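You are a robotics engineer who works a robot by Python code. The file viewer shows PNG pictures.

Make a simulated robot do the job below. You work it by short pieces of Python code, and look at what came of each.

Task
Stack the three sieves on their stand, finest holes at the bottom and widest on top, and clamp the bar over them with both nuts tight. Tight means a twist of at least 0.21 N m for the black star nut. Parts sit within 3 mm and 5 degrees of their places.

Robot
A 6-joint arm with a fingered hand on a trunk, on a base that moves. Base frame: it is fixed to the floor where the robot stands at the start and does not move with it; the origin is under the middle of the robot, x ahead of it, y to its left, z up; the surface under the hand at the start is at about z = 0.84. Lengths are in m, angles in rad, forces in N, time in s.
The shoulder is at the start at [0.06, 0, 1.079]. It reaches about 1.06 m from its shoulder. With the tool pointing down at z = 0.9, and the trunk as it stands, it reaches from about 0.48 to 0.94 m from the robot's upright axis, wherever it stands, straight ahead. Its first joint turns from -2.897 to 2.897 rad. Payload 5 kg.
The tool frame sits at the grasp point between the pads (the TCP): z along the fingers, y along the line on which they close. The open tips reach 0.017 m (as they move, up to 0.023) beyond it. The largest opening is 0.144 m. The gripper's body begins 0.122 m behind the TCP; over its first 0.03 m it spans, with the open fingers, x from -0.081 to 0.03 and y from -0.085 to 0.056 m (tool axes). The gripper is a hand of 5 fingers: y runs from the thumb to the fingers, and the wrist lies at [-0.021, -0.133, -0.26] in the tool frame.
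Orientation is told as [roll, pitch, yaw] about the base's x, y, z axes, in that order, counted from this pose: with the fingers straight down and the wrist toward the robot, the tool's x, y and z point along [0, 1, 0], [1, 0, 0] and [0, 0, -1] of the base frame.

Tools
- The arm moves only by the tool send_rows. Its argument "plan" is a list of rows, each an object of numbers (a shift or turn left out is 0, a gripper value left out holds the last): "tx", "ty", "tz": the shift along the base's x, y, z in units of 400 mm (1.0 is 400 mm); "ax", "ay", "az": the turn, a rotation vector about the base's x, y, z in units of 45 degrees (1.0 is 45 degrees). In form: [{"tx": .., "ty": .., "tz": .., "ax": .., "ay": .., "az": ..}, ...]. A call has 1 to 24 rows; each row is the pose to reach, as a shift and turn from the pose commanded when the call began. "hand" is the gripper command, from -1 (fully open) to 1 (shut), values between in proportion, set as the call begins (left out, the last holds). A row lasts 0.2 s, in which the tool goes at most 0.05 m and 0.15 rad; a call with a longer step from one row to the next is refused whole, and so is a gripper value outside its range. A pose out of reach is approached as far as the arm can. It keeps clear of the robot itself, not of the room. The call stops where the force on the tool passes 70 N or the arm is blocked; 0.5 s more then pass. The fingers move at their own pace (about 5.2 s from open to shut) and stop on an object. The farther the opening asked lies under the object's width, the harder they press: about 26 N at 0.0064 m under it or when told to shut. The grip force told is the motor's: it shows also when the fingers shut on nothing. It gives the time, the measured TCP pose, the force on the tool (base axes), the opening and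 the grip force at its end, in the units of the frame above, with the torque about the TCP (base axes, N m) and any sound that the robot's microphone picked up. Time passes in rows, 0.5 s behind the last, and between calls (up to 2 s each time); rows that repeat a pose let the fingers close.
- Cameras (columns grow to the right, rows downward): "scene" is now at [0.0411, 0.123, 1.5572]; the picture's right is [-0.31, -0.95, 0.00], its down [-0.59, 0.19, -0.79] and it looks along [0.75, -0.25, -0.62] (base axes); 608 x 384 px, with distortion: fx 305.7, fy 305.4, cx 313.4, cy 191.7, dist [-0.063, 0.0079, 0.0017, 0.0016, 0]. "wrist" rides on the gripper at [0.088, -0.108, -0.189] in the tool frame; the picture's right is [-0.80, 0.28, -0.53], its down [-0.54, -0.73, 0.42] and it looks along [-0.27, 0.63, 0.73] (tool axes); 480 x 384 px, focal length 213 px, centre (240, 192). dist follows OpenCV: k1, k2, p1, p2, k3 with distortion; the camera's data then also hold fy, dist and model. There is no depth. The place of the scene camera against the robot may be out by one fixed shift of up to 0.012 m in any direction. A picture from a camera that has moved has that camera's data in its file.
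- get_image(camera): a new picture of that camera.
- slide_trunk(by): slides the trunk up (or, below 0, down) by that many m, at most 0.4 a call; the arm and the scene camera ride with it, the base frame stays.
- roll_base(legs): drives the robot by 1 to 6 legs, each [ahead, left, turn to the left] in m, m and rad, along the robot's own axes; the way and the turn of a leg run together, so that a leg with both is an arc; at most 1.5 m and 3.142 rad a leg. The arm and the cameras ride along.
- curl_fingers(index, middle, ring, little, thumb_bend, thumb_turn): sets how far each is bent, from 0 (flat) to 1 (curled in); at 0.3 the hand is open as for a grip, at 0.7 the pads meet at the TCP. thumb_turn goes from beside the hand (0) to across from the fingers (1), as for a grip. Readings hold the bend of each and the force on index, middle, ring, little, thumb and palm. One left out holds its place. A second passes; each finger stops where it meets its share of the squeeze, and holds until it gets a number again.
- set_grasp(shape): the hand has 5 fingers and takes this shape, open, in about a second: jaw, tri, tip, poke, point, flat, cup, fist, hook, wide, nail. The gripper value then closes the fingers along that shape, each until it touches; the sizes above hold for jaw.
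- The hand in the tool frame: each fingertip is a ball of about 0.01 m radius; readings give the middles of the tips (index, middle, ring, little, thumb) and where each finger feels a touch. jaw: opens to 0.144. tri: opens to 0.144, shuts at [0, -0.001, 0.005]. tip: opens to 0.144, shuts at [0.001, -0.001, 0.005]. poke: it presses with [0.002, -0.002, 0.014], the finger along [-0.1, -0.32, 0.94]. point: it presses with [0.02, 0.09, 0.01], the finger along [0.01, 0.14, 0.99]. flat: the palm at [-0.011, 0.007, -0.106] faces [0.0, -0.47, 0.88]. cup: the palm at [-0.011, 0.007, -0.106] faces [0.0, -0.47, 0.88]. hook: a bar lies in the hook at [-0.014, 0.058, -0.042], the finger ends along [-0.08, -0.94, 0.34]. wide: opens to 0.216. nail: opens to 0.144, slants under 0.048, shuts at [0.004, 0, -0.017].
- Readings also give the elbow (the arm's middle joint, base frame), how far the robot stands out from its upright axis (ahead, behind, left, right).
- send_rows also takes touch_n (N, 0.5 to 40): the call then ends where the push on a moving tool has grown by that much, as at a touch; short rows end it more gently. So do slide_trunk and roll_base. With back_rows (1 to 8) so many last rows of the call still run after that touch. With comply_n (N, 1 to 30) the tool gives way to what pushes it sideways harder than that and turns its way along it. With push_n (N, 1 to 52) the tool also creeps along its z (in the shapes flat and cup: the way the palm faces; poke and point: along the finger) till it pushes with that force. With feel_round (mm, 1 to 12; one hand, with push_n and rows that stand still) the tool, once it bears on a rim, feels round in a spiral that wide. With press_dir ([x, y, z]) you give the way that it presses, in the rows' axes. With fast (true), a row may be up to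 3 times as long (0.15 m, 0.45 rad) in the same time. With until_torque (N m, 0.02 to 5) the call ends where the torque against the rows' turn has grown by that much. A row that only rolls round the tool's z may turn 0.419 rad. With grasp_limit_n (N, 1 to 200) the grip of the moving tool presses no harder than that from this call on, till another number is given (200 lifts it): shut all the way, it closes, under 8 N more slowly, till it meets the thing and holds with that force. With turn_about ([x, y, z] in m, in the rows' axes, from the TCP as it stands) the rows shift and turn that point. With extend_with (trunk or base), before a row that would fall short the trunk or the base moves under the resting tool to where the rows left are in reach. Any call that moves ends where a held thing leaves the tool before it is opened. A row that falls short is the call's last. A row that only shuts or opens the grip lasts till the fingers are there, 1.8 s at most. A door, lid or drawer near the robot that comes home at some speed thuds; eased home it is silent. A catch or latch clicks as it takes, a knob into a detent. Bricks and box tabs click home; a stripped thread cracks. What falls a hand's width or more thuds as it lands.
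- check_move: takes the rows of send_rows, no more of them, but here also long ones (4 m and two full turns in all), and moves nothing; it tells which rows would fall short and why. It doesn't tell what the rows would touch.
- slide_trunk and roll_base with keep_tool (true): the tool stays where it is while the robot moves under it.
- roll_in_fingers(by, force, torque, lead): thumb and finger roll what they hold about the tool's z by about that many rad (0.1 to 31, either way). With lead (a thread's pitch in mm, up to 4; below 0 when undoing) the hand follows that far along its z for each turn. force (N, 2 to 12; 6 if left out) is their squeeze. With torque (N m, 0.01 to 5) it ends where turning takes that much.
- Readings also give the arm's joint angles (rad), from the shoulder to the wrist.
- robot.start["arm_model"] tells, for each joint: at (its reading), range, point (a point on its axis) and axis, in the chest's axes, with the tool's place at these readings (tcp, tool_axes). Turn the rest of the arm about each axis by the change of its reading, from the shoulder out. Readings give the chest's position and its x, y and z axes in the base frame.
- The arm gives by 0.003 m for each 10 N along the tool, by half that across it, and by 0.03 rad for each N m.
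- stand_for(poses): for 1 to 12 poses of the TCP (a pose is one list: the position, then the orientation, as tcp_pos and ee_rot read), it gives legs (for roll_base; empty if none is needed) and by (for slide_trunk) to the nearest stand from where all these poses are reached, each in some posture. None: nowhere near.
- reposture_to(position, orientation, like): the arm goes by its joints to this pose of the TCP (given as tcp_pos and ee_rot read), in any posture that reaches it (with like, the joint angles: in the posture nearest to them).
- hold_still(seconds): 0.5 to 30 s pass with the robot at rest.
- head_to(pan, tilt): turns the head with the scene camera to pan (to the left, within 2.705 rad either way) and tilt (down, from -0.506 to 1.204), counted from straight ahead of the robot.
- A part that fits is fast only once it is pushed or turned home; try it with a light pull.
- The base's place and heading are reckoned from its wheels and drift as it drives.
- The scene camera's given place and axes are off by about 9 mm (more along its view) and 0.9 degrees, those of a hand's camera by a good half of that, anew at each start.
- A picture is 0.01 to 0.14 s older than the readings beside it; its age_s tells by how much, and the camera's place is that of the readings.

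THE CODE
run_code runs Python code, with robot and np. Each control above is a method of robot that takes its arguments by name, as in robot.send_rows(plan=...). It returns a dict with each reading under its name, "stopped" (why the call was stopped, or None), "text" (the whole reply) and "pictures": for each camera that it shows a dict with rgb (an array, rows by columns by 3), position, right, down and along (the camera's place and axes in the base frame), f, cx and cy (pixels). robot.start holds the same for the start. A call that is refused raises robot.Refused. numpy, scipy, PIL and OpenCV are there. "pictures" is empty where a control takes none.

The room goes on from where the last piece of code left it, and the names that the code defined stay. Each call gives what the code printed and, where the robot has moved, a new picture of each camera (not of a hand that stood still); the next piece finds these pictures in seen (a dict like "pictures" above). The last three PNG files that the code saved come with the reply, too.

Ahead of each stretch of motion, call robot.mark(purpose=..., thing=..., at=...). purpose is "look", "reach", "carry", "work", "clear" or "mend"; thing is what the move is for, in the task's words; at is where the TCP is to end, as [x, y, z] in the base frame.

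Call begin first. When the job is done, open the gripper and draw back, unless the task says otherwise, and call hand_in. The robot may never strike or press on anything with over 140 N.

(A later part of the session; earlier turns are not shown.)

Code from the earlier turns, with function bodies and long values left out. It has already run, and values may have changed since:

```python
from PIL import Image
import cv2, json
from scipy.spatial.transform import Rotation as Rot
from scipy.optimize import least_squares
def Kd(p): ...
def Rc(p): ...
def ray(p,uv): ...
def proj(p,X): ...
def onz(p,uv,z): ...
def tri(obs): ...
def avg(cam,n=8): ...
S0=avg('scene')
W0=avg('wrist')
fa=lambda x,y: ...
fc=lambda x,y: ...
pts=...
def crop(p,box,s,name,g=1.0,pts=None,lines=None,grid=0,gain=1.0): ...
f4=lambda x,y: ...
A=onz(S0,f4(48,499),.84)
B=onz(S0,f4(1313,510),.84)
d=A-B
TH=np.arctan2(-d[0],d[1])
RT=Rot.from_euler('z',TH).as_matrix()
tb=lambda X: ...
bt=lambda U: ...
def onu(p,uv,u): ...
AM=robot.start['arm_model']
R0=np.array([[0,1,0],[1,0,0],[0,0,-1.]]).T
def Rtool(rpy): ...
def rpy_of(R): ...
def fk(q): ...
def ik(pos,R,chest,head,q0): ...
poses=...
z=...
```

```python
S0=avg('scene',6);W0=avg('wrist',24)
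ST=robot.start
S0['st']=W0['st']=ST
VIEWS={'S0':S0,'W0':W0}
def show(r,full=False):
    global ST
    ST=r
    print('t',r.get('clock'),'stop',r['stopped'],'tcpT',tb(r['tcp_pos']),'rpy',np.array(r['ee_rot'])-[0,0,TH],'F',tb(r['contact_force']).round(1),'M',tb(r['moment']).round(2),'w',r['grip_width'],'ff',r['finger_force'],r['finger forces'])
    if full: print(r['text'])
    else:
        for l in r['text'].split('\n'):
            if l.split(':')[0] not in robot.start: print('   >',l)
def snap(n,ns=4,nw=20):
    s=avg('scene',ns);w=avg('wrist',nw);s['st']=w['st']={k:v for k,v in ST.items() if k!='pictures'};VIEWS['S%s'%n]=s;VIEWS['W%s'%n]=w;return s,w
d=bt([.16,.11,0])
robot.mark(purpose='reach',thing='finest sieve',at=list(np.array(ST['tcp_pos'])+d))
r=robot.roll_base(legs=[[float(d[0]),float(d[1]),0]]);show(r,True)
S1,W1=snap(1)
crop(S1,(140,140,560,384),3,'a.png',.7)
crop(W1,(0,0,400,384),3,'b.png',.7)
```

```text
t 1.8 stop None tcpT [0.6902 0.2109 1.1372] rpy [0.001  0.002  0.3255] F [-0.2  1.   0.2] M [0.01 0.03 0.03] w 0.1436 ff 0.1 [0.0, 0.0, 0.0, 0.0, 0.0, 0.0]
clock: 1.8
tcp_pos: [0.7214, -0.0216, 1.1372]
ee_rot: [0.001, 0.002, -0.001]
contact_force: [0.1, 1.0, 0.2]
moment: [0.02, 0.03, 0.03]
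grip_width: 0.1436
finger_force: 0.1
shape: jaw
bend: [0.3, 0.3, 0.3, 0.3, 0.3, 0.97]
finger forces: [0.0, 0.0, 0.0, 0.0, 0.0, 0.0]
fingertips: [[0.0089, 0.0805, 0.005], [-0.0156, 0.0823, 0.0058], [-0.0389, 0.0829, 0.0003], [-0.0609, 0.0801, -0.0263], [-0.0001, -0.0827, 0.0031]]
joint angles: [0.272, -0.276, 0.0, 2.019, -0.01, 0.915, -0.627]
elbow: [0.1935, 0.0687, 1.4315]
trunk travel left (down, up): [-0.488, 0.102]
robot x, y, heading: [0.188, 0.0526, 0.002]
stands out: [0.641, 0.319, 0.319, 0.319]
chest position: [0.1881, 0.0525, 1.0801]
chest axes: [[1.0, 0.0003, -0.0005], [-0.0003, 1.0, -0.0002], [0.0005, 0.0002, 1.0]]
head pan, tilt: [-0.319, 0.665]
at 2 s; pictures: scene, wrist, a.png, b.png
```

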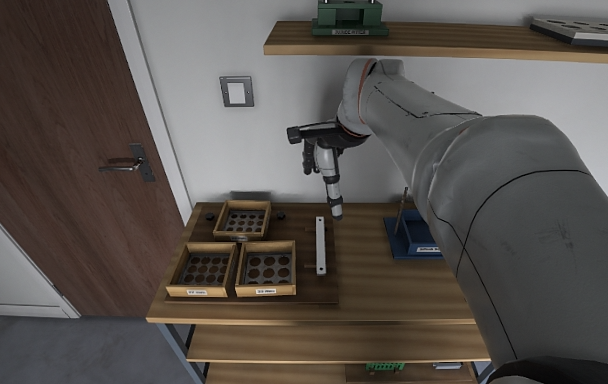

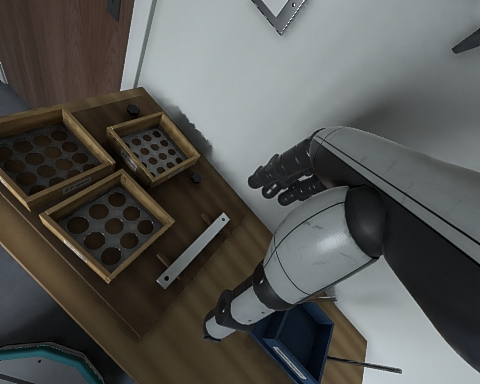

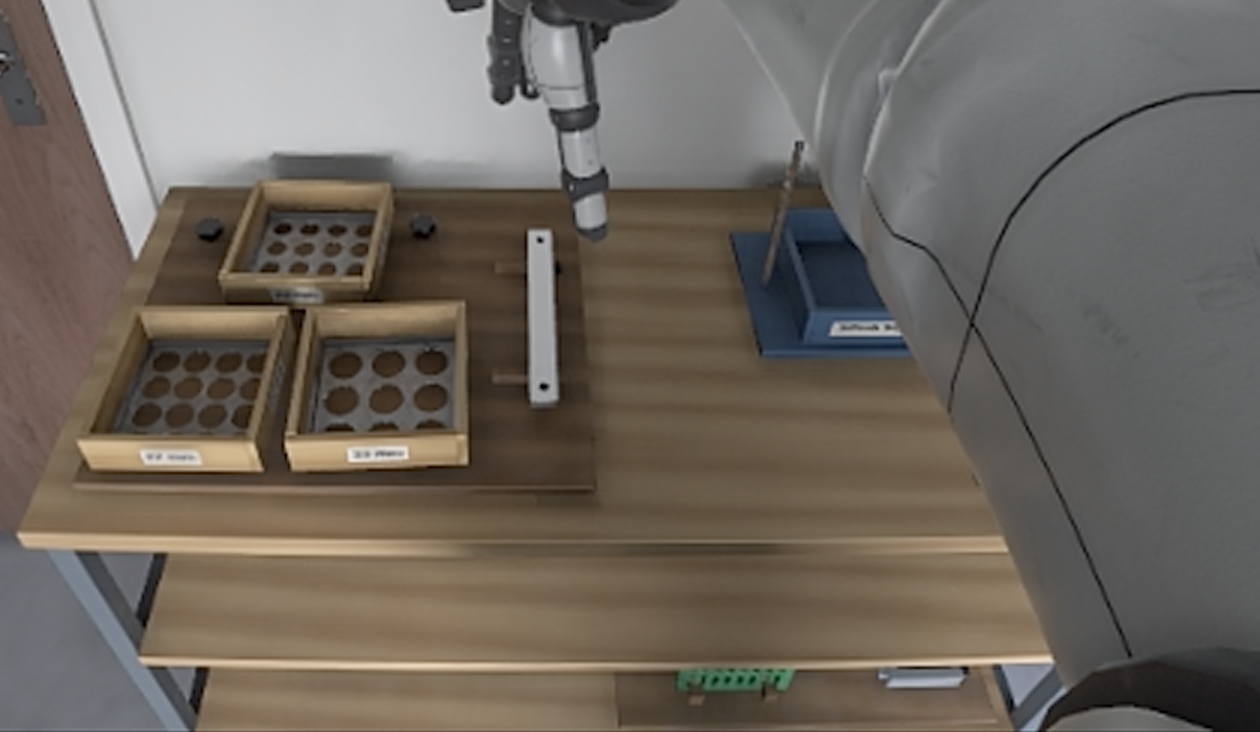

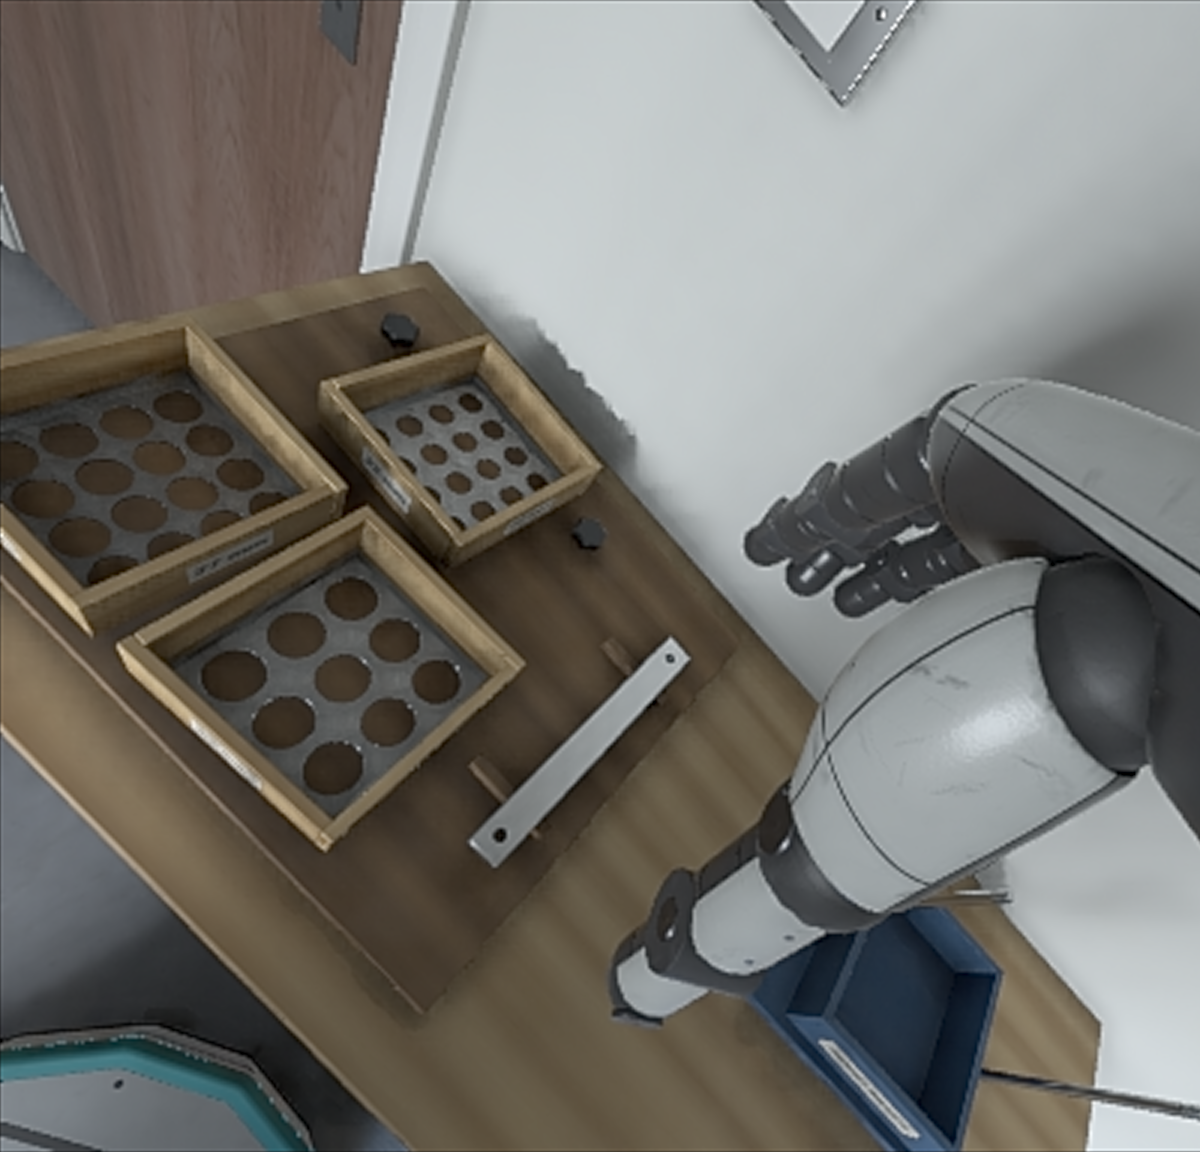

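```python
PAR={};PRI={}
def addp(k,v,s=None):
    PAR[k]=np.atleast_1d(np.array(v,float))
    PRI[k]=(PAR[k].copy(),np.broadcast_to(np.array(1.0 if s is None else s,float),PAR[k].shape).copy())
addp('Sr',[0,0,0],.011);addp('St',[0,0,0],[.007,.007,.009]);addp('Wr',[0,0,0],.006);addp('Wt',[0,0,0],[.0025,.0025,.004]);addp('Sf',0,.004);addp('Wf',0,.004)
addp('b0',[0,0,0],.004)
addp('a',.076,.01);addp('zs',.895,.01);addp('zp',.895,.02);addp('zt',.84,.004);addp('zb',.848,.01)
addp('s22',[.865,.45,0]);addp('s27',[.68,.527,0]);addp('s32',[.683,.354,.04]);addp('pan',[.835,-.12,0])
addp('bar',[.782,.209,0]);addp('zbar',.875,.02);addp('hd',.098,.01);addp('bl',.112,.01);addp('bw',.012,.01);addp('zrod',1.04,.03);addp('zpl',.85,.01)
addp('nutL',[.9,.57]);addp('nutR',[.9,.34]);addp('zn',.862,.01)
addp('tab',[.55,1.0,-.26,.66,0]);addp('brd',[.6,.17,.62,0])
def rz(a): c,s=np.cos(a),np.sin(a);return np.array([[c,-s,0],[s,c,0],[0,0,1]])
def loc(P,k,x,y,z): o=P[k];return np.array([o[0],o[1],0])+rz(o[2])@np.array([x,y,z],float)
SG={'FL':(-1,1),'FR':(-1,-1),'BR':(1,-1),'BL':(1,1)}
def cam(P,vn):
    p=VIEWS[vn];c=vn[0];R=p.setdefault('R',None)
    if R is None: R=p['R']=Rc(p)@RT
    o=tb(p['position'])+R.T@P[c+'t'];R=cv2.Rodrigues(P[c+'r'])[0]@R
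    if vn[1:]=='0':
        Q=rz(P['b0'][2]);o=Q@o+[P['b0'][0],P['b0'][1],0];R=R@Q.T
    if 'e'+vn in P:
        e=P['e'+vn];o=o+e[:3];R=R@cv2.Rodrigues(e[3:])[0].T
    return o,R,p,1+P[c+'f'][0]
def pj(C,X):
    o,R,p,fs=C;Y=(np.atleast_2d(X)-o)@R.T;x=Y[:,0]/Y[:,2];y=Y[:,1]/Y[:,2]
    if 'dist' in p:
        k1,k2,p1,p2,k3=p['dist'];r2=x*x+y*y;g=1+k1*r2+k2*r2*r2
        x,y=x*g+2*p1*x*y+p2*(r2+2*x*x),y*g+p1*(r2+2*y*y)+2*p2*x*y
    return np.c_[p['cx']+p['f']*fs*x,p['cy']+p.get('fy',p['f'])*fs*y]-.5
def cray(vn,uv):
    o,R,p,fs=cam(PAR,vn);K,d=Kd(p);K=K.copy();K[0,0]*=fs;K[1,1]*=fs
    n=cv2.undistortPoints(np.array([[uv]],float)+.5,K,d)[0,0];v=R.T@np.r_[n,1];return o,v/np.linalg.norm(v)
def conz(vn,uv,z,ax=2):
    o,v=cray(vn,uv);return o+v*(z-o[ax])/v[ax]
def ctri(obs):
    A=np.zeros((3,3));b=np.zeros(3);R=[]
    for vn,uv in obs:
        o,v=cray(vn,uv);M=np.eye(3)-np.outer(v,v);A+=M;b+=M@o;R.append((o,M))
    X=np.linalg.solve(A,b); return X,[round(float(np.linalg.norm(M@(X-o))),4) for o,M in R]
def tool(st): return tb(st['tcp_pos']),RT.T@Rtool(st['ee_rot'])
def mp(P,k,vn=None):
    if callable(k): return k(P,vn)
    if k[:3] in('s22','s27','s32','pan'):
        s=SG[k[3:5]];a=P['a'][0];return loc(P,k[:3],s[0]*a,s[1]*a,P['zp' if k[0]=='p' else 'zs'][0])
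    if k[:3]=='bar': s=SG[k[3:]];return loc(P,'bar',s[0]*P['bl'][0],s[1]*P['bw'][0],P['zbar'][0])
    if k[:4]=='hole': return loc(P,'bar',P['hd'][0]*(1 if k[4]=='F' else -1),0,P['zbar'][0])
    if k[:3]=='rod': return loc(P,'pan',0,P['hd'][0]*(1 if k[3]=='L' else -1),P['zrod' if k[4]=='t' else 'zpl'][0])
    if k[:3]=='nut': return np.r_[P[k],P['zn']]
    if k[:3]=='tab': s=SG[k[3:]];t=P['tab'];return rz(t[4])@np.array([t[0] if s[0]<0 else t[1],t[2] if s[1]<0 else t[3],P['zt'][0]])
    if k[:3]=='brd': t=P['brd'];return rz(t[3])@np.array([t[0],t[1] if k[4]=='R' else t[2],P['zb'][0]])
    if k[:3]=='tip':
        p=VIEWS[vn]
        if 'tool' not in p: p['tool']=tool(p['st'])
        o,R=p['tool'];return o+R@np.array(p['st']['fingertips'][int(k[3])])
    return P[k]
OBS=[];EOBS=[]
def ob(vn,box,s,d,sig=.5):
    for k,(x,y) in d.items(): OBS.append((vn,k,np.array([box[0]+x/s-.5,box[1]+y/s-.5]),sig))
ob('S0',(130,150),6,{('s'+k if k[0] in '23' else k.replace('board','brd')):v[0] for k,v in pts.items()})
ob('W0',(20,40),4,{('s'+k if k[0] in '23' else k.replace('board','brd')):v[1] for k,v in pts.items()})
ob('S0',(120,140),4,{'tabFL':(48,499),'tabFR':(1313,510),'tabBR':(1130,145),'panFL':(972,264),'panFR':(1158,264),'panBL':(953,157),'panBR':(1118,158),'rodLb':(935,245),'rodLt':(959,63)})
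ob('S1',(140,140),3,{'tabFL':(18,533),'tabBL':(170,187),'s22FL':(219,277),'s22FR':(373,279),'s22BR':(393,183),'s22BL':(257,181),'s27FL':(77,440),'s27FR':(256,441),'s27BR':(290,306),'s27BL':(136,306),'s32FL':(285,440),'s32FR':(468,434),'s32BR':(466,301),'s32BL':(305,306),'holeN':(543,386),'holeF':(540,239),'barFL':(530,402),'barFR':(557,402),'barBL':(528,230),'barBR':(552,230),'nutL':(209,227),'nutR':(423,224),'brdFL':(74,484),'brdFR':(595,486),'panFL':(814,309),'panBL':(784,209),'rodLb':(766,283),'rodLt':(800,143)})
ob('W1',(0,0),3,{'tabBL':(427,261),'tabBR':(1101,1023),'s22FL':(319,382),'s22FR':(457,547),'s22BR':(602,466),'s22BL':(487,335),'s27FR':(79,607),'s27BR':(347,489),'s27BL':(189,323),'s32FL':(116,643),'s32FR':(329,844),'s32BR':(525,664),'s32BL':(366,505),'holeN':(500,835),'holeF':(670,658),'barFL':(469,843),'barFR':(495,867),'barBL':(671,637),'barBR':(690,658),'nutL':(399,328),'nutR':(589,531),'brdFR':(423,1012),'panFL':(823,1016),'panBR':(1003,970)})
ob('W1',(0,0),3,{'tip0':(767,543),'tip1':(808,574),'tip2':(855,597)},1.0)
def solve(free=None,verbose=True,obs=None,eobs=None):
    obs=OBS if obs is None else obs;eobs=EOBS if eobs is None else eobs
    keys=list(PAR) if free is None else free
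    def unp(x):
        P=dict(PAR);i=0
        for k in keys: n=len(PAR[k]);P[k]=x[i:i+n];i+=n
        return P
    def rob(r): return np.sign(r)*np.sqrt(2*4*(np.sqrt(1+r*r/4)-1))
    def f(x):
        P=unp(x);C={v:cam(P,v) for v in set([o[0] for o in obs]+[o[0] for o in eobs])};r=[]
        for vn,k,uv,s in obs: r.append(rob((pj(C[vn],mp(P,k,vn))[0]-uv)/s))
        for vn,k1,k2,t,uv,n,s in eobs:
            A=mp(P,k1,vn);B=mp(P,k2,vn);r.append(rob(((pj(C[vn],A+t[:,None]*(B-A))-uv)*n).sum(1)/.25)*.25/s)
        for k in keys: r.append((P[k]-PRI[k][0])/PRI[k][1])
        for g in EXTRA: r.append(np.atleast_1d(g(P)))
        return np.concatenate(r)
    s=least_squares(f,np.concatenate([PAR[k] for k in keys]),method='lm',x_scale=.01,max_nfev=4000)
    PAR.update({k:v.copy() for k,v in unp(s.x).items()});sd=unp(np.sqrt(np.diag(np.linalg.inv(s.jac.T@s.jac))))
    if verbose:
        print('cost',round(2*s.cost,1),'n',len(s.fun))
        for k in keys:
            if verbose is True and k[0]!='e' or verbose is not True and k in verbose: print(k,PAR[k],'+-',sd[k])
        for vn,k,uv,sg in obs:
            e=pj(cam(PAR,vn),mp(PAR,k,vn))[0]-uv
            if np.abs(e).max()>2*sg: print('  res',vn,k,e.round(1))
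EXTRA=[]
solve()
crop(S1,(280,110,380,230),9,'a.png',.6,pts=[pj(cam(PAR,'S1'),mp(PAR,'tip%d'%i,'S1'))[0] for i in range(5)])
crop(W1,(180,130,380,360),5,'b.png',.6,pts=[pj(cam(PAR,'W1'),mp(PAR,'tip%d'%i,'W1'))[0] for i in range(5)])
crop(W1,(240,270,420,384),6,'c.png',.6,pts=[pj(cam(PAR,'W1'),mp(PAR,k,'W1'))[0] for k in ['rodRt','rodLt','panFR']])
```

```text
cost 562.6 n 261
Sr [ 0.0127 -0.0074 -0.0087] +- [0.0028 0.0039 0.0035]
St [ 0.0047  0.0044 -0.0015] +- [0.0033 0.0027 0.0059]
Wr [-0.0048  0.0112 -0.0043] +- [0.003  0.0032 0.0037]
Wt [-0.0038  0.0017  0.0032] +- [0.0012 0.0011 0.0032]
Sf [-0.0026] +- [0.0035]
Wf [0.0062] +- [0.0035]
b0 [-0.0066 -0.001  -0.0033] +- [0.0015 0.0015 0.0014]
a [0.0764] +- [0.0006]
zs [0.8893] +- [0.0032]
zp [0.8755] +- [0.0037]
zt [0.8501] +- [0.0033]
zb [0.8402] +- [0.0037]
s22 [ 0.8617  0.4554 -0.0347] +- [0.0033 0.0021 0.0061]
s27 [ 0.676   0.5336 -0.0031] +- [0.003  0.0026 0.0054]
s32 [0.6801 0.3588 0.0451] +- [0.0027 0.0015 0.0053]
pan [ 0.8293 -0.1275  0.002 ] +- [0.0035 0.0032 0.0071]
bar [0.7791 0.2116 0.0004] +- [0.0029 0.0012 0.0055]
zbar [0.8563] +- [0.0037]
hd [0.0975] +- [0.0009]
bl [0.1136] +- [0.0011]
bw [0.0122] +- [0.0005]
zrod [1.0274] +- [0.0031]
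zpl [0.8353] +- [0.0041]
nutL [0.8979 0.5812] +- [0.0044 0.0036]
nutR [0.9015 0.3413] +- [0.0042 0.0018]
zn [0.8574] +- [0.0042]
tab [ 0.5222  0.9619 -0.2534  0.6625 -0.0202] +- [0.004  0.0046 0.0058 0.0054 0.0052]
brd [0.5907 0.1668 0.6244 0.0036] +- [0.0029 0.004  0.0055 0.0051]
  res S0 s32BL [1.1 0.3]
  res S0 s22FL [-0.1 -1.6]
  res S0 s22FR [-1.1 -1.2]
  res W0 s32FR [ 1.2 -0.1]
  res W0 tabBL [-0.4 -1.2]
  res S0 tabBR [9.9 0.4]
  res S0 panFL [1.3 0.5]
  res S1 tabBL [ 2.  -0.1]
  res S1 s22FR [-0.8  1.1]
  res S1 s32BL [ 1.2 -0.3]
  res S1 panFL [-1.1  1.1]
  res S1 panBL [-2.5 -0.4]
  res W1 tabBL [-1.1  0.9]
  res W1 tabBR [-19.9 -16.7]
  res W1 s27BL [ 0.7 -2.1]
  res W1 panBR [1.1 0.3]
at 2 s; pictures: a.png, b.png, c.png
```

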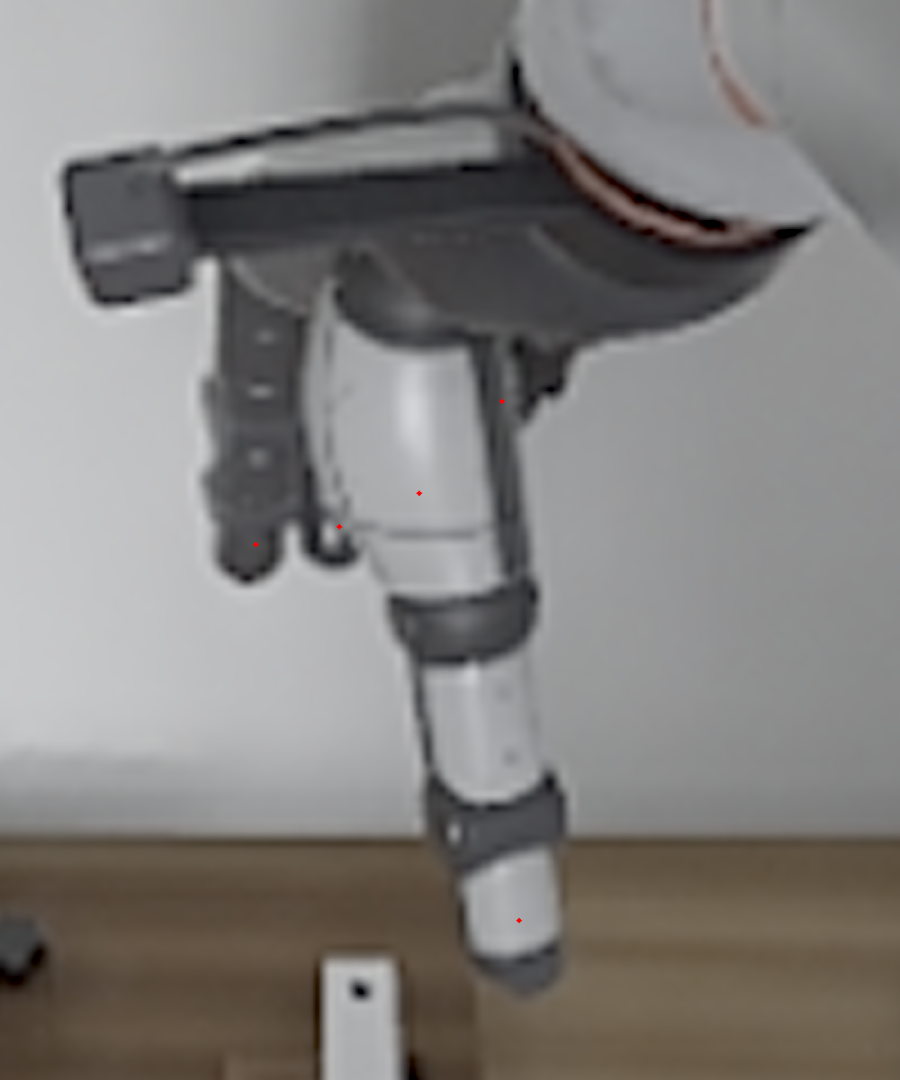

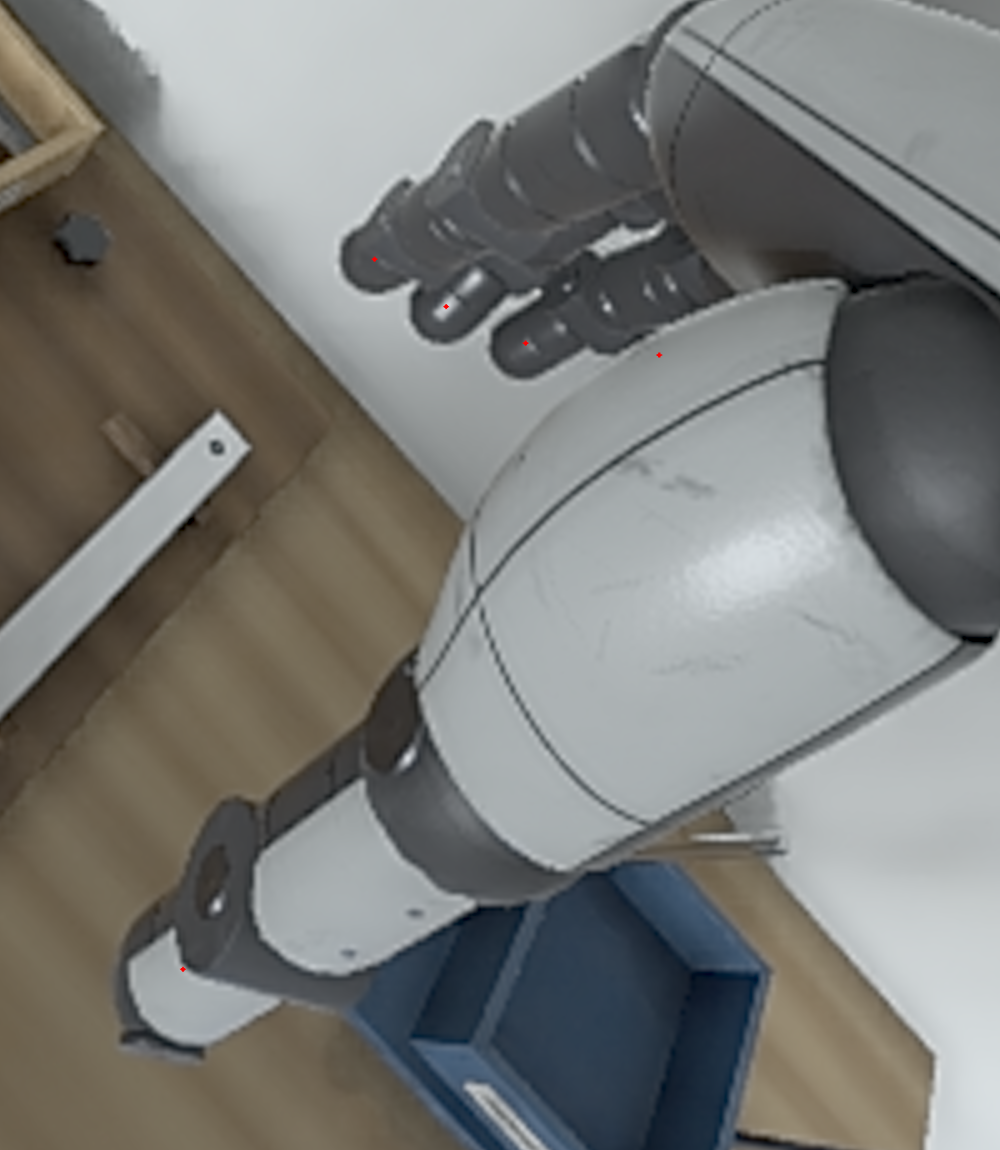

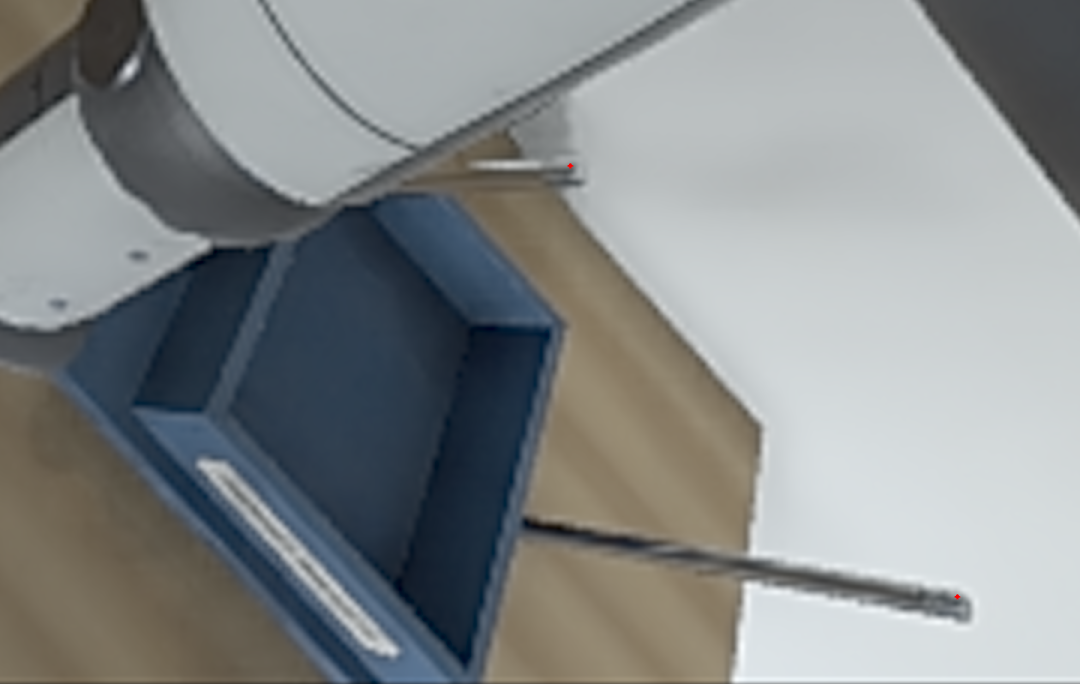

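```python
OBS[:]=[o for o in OBS if (o[0],o[1]) not in [('S0','tabBR'),('S0','tabFR')]]
ob('W1',(240,270),6,{'rodLt':(575,172),'rodRt':(962,608)})
ob('S1',(280,110),9,{'tip0':(249,549),'tip4':(515,930)},.8)
PRI['zt']=(np.array([.838]),np.array([.005]))
solve()
def sieve_lines(vn,k,ztop,h=.045,t=.008):
    C=cam(PAR,vn);a=PAR['a'][0];L=[]
    for aa,z in[(a,ztop),(a-t,ztop),(a,ztop-h)]:
        L.append(pj(C,[loc(PAR,k,s[0]*aa,s[1]*aa,z) for s in list(SG.values())+[SG['FL']]]))
    return L
crop(W1,(0,90,220,300),6,'a.png',.6,lines=sum([sieve_lines('W1',k,PAR['zs'][0]) for k in['s22','s27','s32']],[]))
crop(S1,(155,190,345,310),7,'b.png',.6)
crop(S0,(140,165,305,260),8,'c.png',.6)
print('shelf',ctri([('S0',(224,28)),('S1',(263.5,45))]),ctri([('S0',(224,36)),('S1',(264,54))]),ctri([('S0',(244,11.5)),('S1',(277,21))]))
```

```text
cost 154.1 n 265
Sr [ 0.0102 -0.0063 -0.0015] +- [0.0027 0.0036 0.0035]
St [0.006  0.0051 0.0036] +- [0.0028 0.0022 0.0055]
Wr [-0.0009  0.0065  0.0008] +- [0.0028 0.0031 0.0035]
Wt [-0.005   0.001   0.0023] +- [0.0011 0.0011 0.0031]
Sf [-0.0007] +- [0.0035]
Wf [-0.001] +- [0.0033]
b0 [-0.0024 -0.0011 -0.0009] +- [0.0014 0.0014 0.0014]
a [0.0749] +- [0.0006]
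zs [0.8972] +- [0.003]
zp [0.8933] +- [0.0035]
zt [0.837] +- [0.0037]
zb [0.85] +- [0.0035]
s22 [ 0.8543  0.4507 -0.0296] +- [0.0032 0.0019 0.006 ]
s27 [0.6711 0.5264 0.0014] +- [0.0028 0.0024 0.0052]
s32 [0.6761 0.3552 0.0488] +- [0.0026 0.0013 0.0052]
pan [ 0.818  -0.1192  0.0009] +- [0.0032 0.0029 0.0063]
bar [0.7724 0.2105 0.0026] +- [0.0028 0.001  0.0053]
zbar [0.8682] +- [0.0034]
hd [0.0957] +- [0.0008]
bl [0.1114] +- [0.001]
bw [0.012] +- [0.0005]
zrod [1.0414] +- [0.0027]
zpl [0.8531] +- [0.0039]
nutL [0.89   0.5747] +- [0.0043 0.0034]
nutR [0.8957 0.339 ] +- [0.0041 0.0017]
zn [0.8647] +- [0.004]
tab [ 0.5433  0.9879 -0.3938  0.6544 -0.0011] +- [0.0037 0.0044 0.0087 0.0055 0.0049]
brd [0.5892 0.1627 0.6101 0.0088] +- [0.0028 0.0038 0.0054 0.005 ]
  res S0 s32BL [1.2 0.2]
  res S0 s22FL [ 0.1 -1.9]
  res S0 s22FR [-1.  -1.3]
  res W0 s32FR [ 1.1 -0. ]
  res S0 panFL [1.1 0.4]
  res S1 s22FR [-0.8  1.2]
  res S1 s32BL [ 1.1 -0.3]
  res S1 panFL [-1.   1.3]
  res S1 panBL [-2.4 -0.5]
  res W1 s27BL [ 0.4 -2.1]
shelf (array([0.7507, 0.3234, 1.4188]), [0.0006, 0.0006]) (array([0.7388, 0.3224, 1.405 ]), [0.0003, 0.0003]) (array([0.9944, 0.3226, 1.4199]), [0.0004, 0.0004])
at 2 s; pictures: a.png, b.png, c.png
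```

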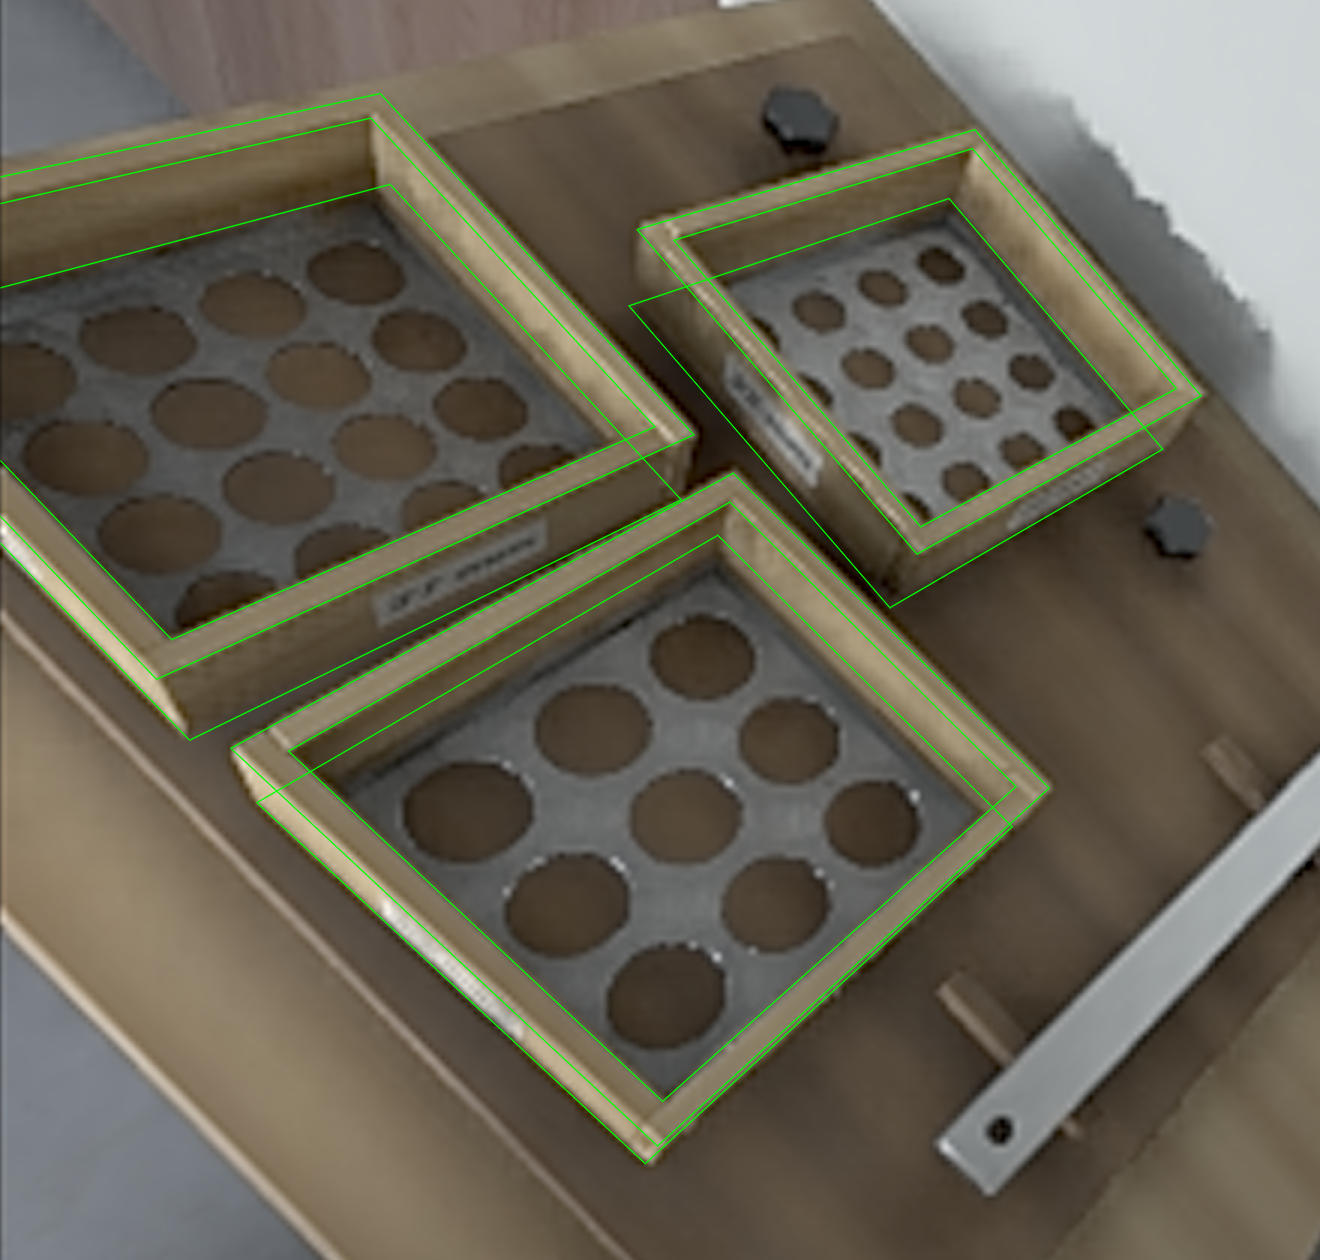

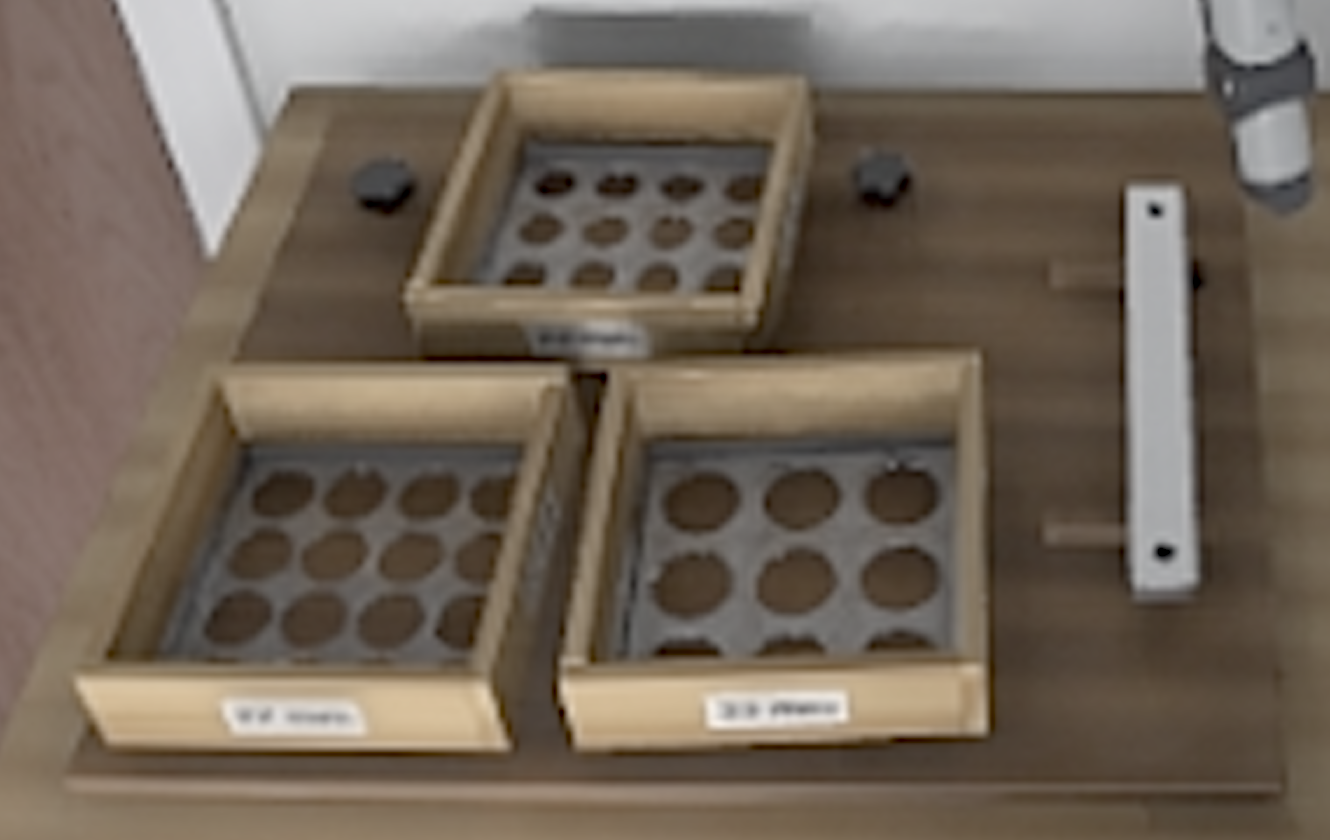

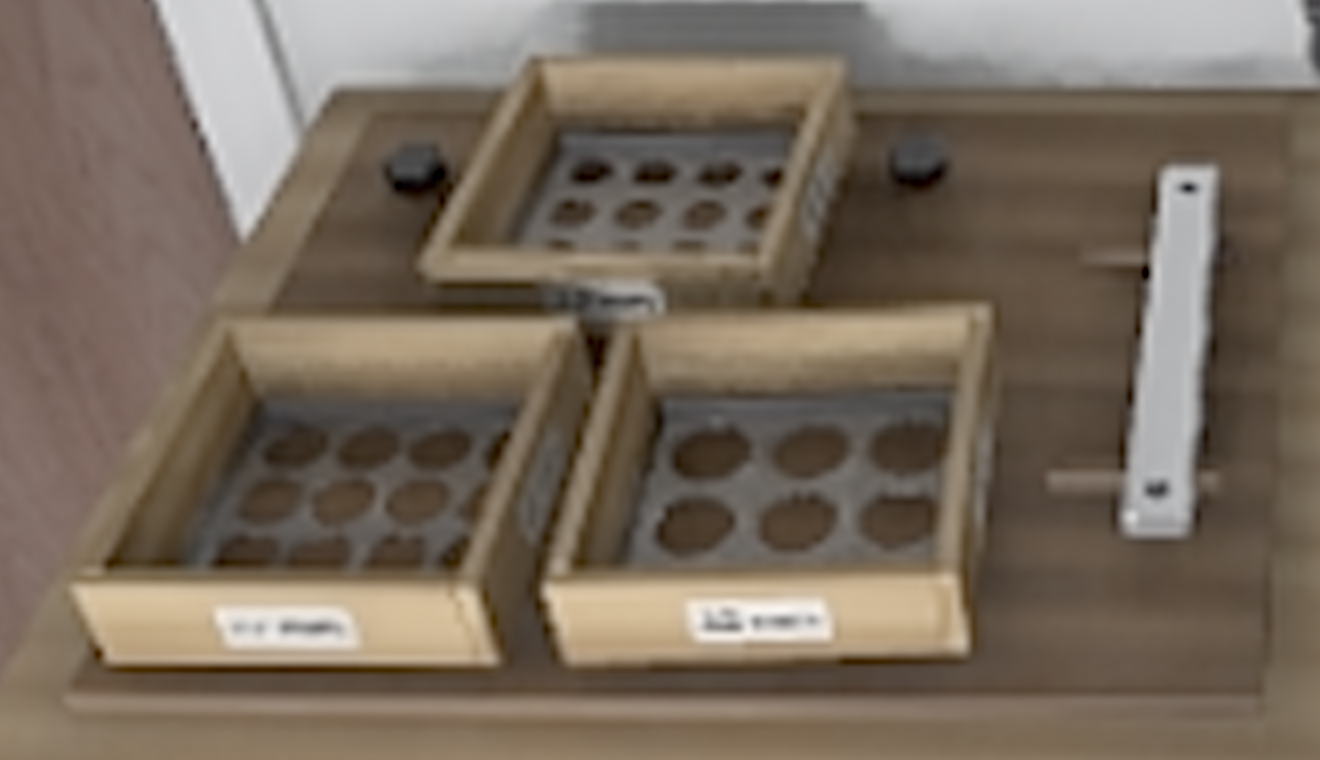

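```python
from scipy.interpolate import CubicSpline
def Rt(yaw=0,pitch=0,roll=0): return Rot.from_euler('xyz',[roll,pitch,yaw]).as_matrix()@R0   # tool axes in table frame
def row(d,rv):
    d=bt(d)/.4;rv=bt(rv)/(np.pi/4)
    return dict(tx=float(d[0]),ty=float(d[1]),tz=float(d[2]),ax=float(rv[0]),ay=float(rv[1]),az=float(rv[2]))
def path(wps,R=None,step=.045,rstep=.13,blend=.04,rspan=(0,1),nmin=1):
    p0,Rs=tool(ST);W=[p0]+[np.array(w,float) for w in wps];Q=[W[0]]
    for i in range(1,len(W)-1):
        a=W[i-1]-W[i];b=W[i+1]-W[i];la=np.linalg.norm(a);lb=np.linalg.norm(b)
        A=W[i]+a/la*min(blend,la/2);B=W[i]+b/lb*min(blend,lb/2)
        Q+=[(1-t)**2*A+2*t*(1-t)*W[i]+t*t*B for t in np.linspace(0,1,12)]
    Q=np.array(Q+[W[-1]]);s=np.r_[0,np.cumsum(np.linalg.norm(np.diff(Q,axis=0),axis=1))];L=s[-1]
    rv=np.zeros(3) if R is None else Rot.from_matrix(R@Rs.T).as_rotvec()
    for n in range(nmin,60):
        i=np.arange(n);v=np.minimum(1,np.minimum(i+1,n-i)/2.6);f=np.cumsum(v)/v.sum()
        g=np.clip((f-rspan[0])/(rspan[1]-rspan[0]),0,1)
        if np.diff(np.r_[0,f]).max()*L<=step and np.diff(np.r_[0,g]).max()*np.linalg.norm(rv)<=rstep: break
    X=np.c_[[np.interp(f*L,s,Q[:,j]) for j in range(3)]].T
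    return [row(x-p0,rv*gg) for x,gg in zip(X,g)]
def go(wps,R=None,step=.045,rstep=.13,blend=.04,rspan=(0,1),hold=0,nmin=1,check=True,**kw):
    pl=path(wps,R,step,rstep,blend,rspan,nmin);pl+=[pl[-1]]*hold
    assert len(pl)<=24,len(pl)
    if check:
        c=robot.check_move(plan=pl);print('rows',len(pl),'check:',c['text'])
        assert 'short' not in c['text'] or 'no row' in c['text'].lower(),c
    r=robot.send_rows(plan=pl,**kw);show(r);return r
def mark(p,t,U): robot.mark(purpose=p,thing=t,at=[float(x) for x in bt(U)])
hw=lambda w:float(1-2*w/.216)
hj=lambda w:float(1-2*w/.144)
print(robot.check_move(plan=path([[.84,.44,1.0],[.854,.454,.95]],Rt(-.03))))
mark('reach','finest sieve (22 mm)',[.854,.454,.886])
r=robot.set_grasp(shape='wide');show(r,True)
```

```text
{'stopped': None, 'text': 'every row is in reach\nfingertips at the last pose, as now bent (base frame): [[1.032, 0.137, 0.946], [1.024, 0.113, 0.945], [1.017, 0.091, 0.951], [1.007, 0.072, 0.977], [0.875, 0.186, 0.948]]', 'every row is in reach': '', 'fingertips at the last pose, as now bent (base frame)': [[1.032, 0.137, 0.946], [1.024, 0.113, 0.945], [1.017, 0.091, 0.951], [1.007, 0.072, 0.977], [0.875, 0.186, 0.948]], 'pictures': {}}
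t 2.7 stop None tcpT [0.6903 0.211  1.1374] rpy [0.001  0.     0.3255] F [-1.  -0.5  0. ] M [ 0.02 -0.03 -0.01] w 0.2133 ff 0.1 [0.1, 0.1, 0.0, 0.1, 0.1, 0.0]
clock: 2.7
tcp_pos: [0.7215, -0.0215, 1.1374]
ee_rot: [0.001, 0.0, -0.001]
contact_force: [-1.1, -0.2, 0.0]
moment: [0.01, -0.03, -0.01]
grip_width: 0.2133
finger_force: 0.1
shape: wide
bend: [0.14, 0.16, 0.14, 0.01, 0.0, 1.0]
finger forces: [0.1, 0.1, 0.0, 0.1, 0.1, 0.0]
fingertips: [[0.0088, 0.1157, -0.0234], [-0.0162, 0.1156, -0.0221], [-0.0392, 0.114, -0.0258], [-0.0642, 0.1079, -0.0503], [0.0029, -0.1187, -0.0222]]
joint angles: [0.272, -0.276, 0.0, 2.019, -0.009, 0.913, -0.627]
elbow: [0.1935, 0.0687, 1.4315]
trunk travel left (down, up): [-0.488, 0.102]
robot x, y, heading: [0.1881, 0.0527, 0.002]
stands out: [0.671, 0.319, 0.319, 0.319]
chest position: [0.1881, 0.0525, 1.0801]
chest axes: [[1.0, 0.0003, -0.0004], [-0.0003, 1.0, -0.0002], [0.0004, 0.0002, 1.0]]
head pan, tilt: [-0.319, 0.665]
at 3 s; pictures: scene, wrist
```

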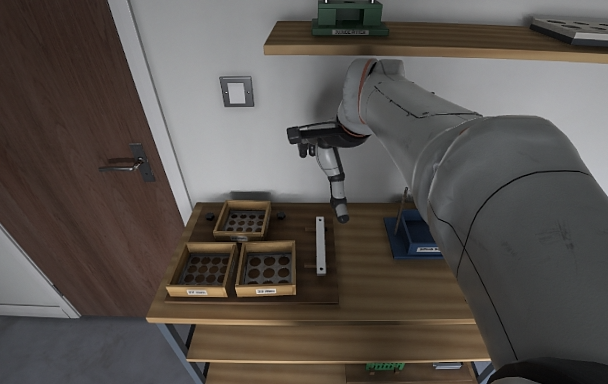

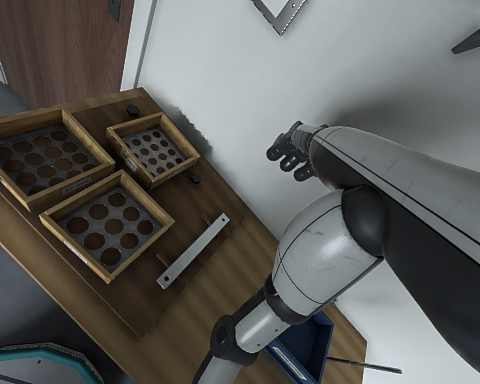

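```python
r=go([[.83,.43,1.0],[.853,.454,.945]],Rt(-.03),step=.035,hand=hw(.164));print(r['fingertips'],r['bend'])
S2,W2=snap(2)
crop(W2,(0,0,480,384),3,'a.png',.6,lines=sum([sieve_lines('W2',k,PAR['zs'][0])[:2] for k in['s22','s27','s32']],[]))
crop(S2,(155,130,345,310),6,'b.png',.6)
```

```text
rows 12 check: every row is in reach
fingertips at the last pose, as now bent (base frame): [[1.064, 0.125, 0.968], [1.055, 0.102, 0.967], [1.045, 0.081, 0.97], [1.031, 0.06, 0.995], [0.841, 0.201, 0.968]]
t 6.1 stop None tcpT [0.853  0.4531 0.9449] rpy [-0.004   0.002  -0.0235] F [-0.7 -0.2  0.1] M [-0.01  0.02 -0.01] w 0.164 ff 0.1 [0.0, 0.1, 0.1, 0.1, 0.1, 0.1]
   > joints allow a turn about the tool's z of: [1.396, -0.349]
[[0.0085, 0.0918, -0.0022], [-0.0164, 0.0923, -0.0008], [-0.0392, 0.0927, -0.006], [-0.0614, 0.0869, -0.0308], [0.0003, -0.0926, -0.0034]] [0.27, 0.26, 0.26, 0.23, 0.11, 0.97]
at 6 s; pictures: scene, wrist, a.png, b.png
```

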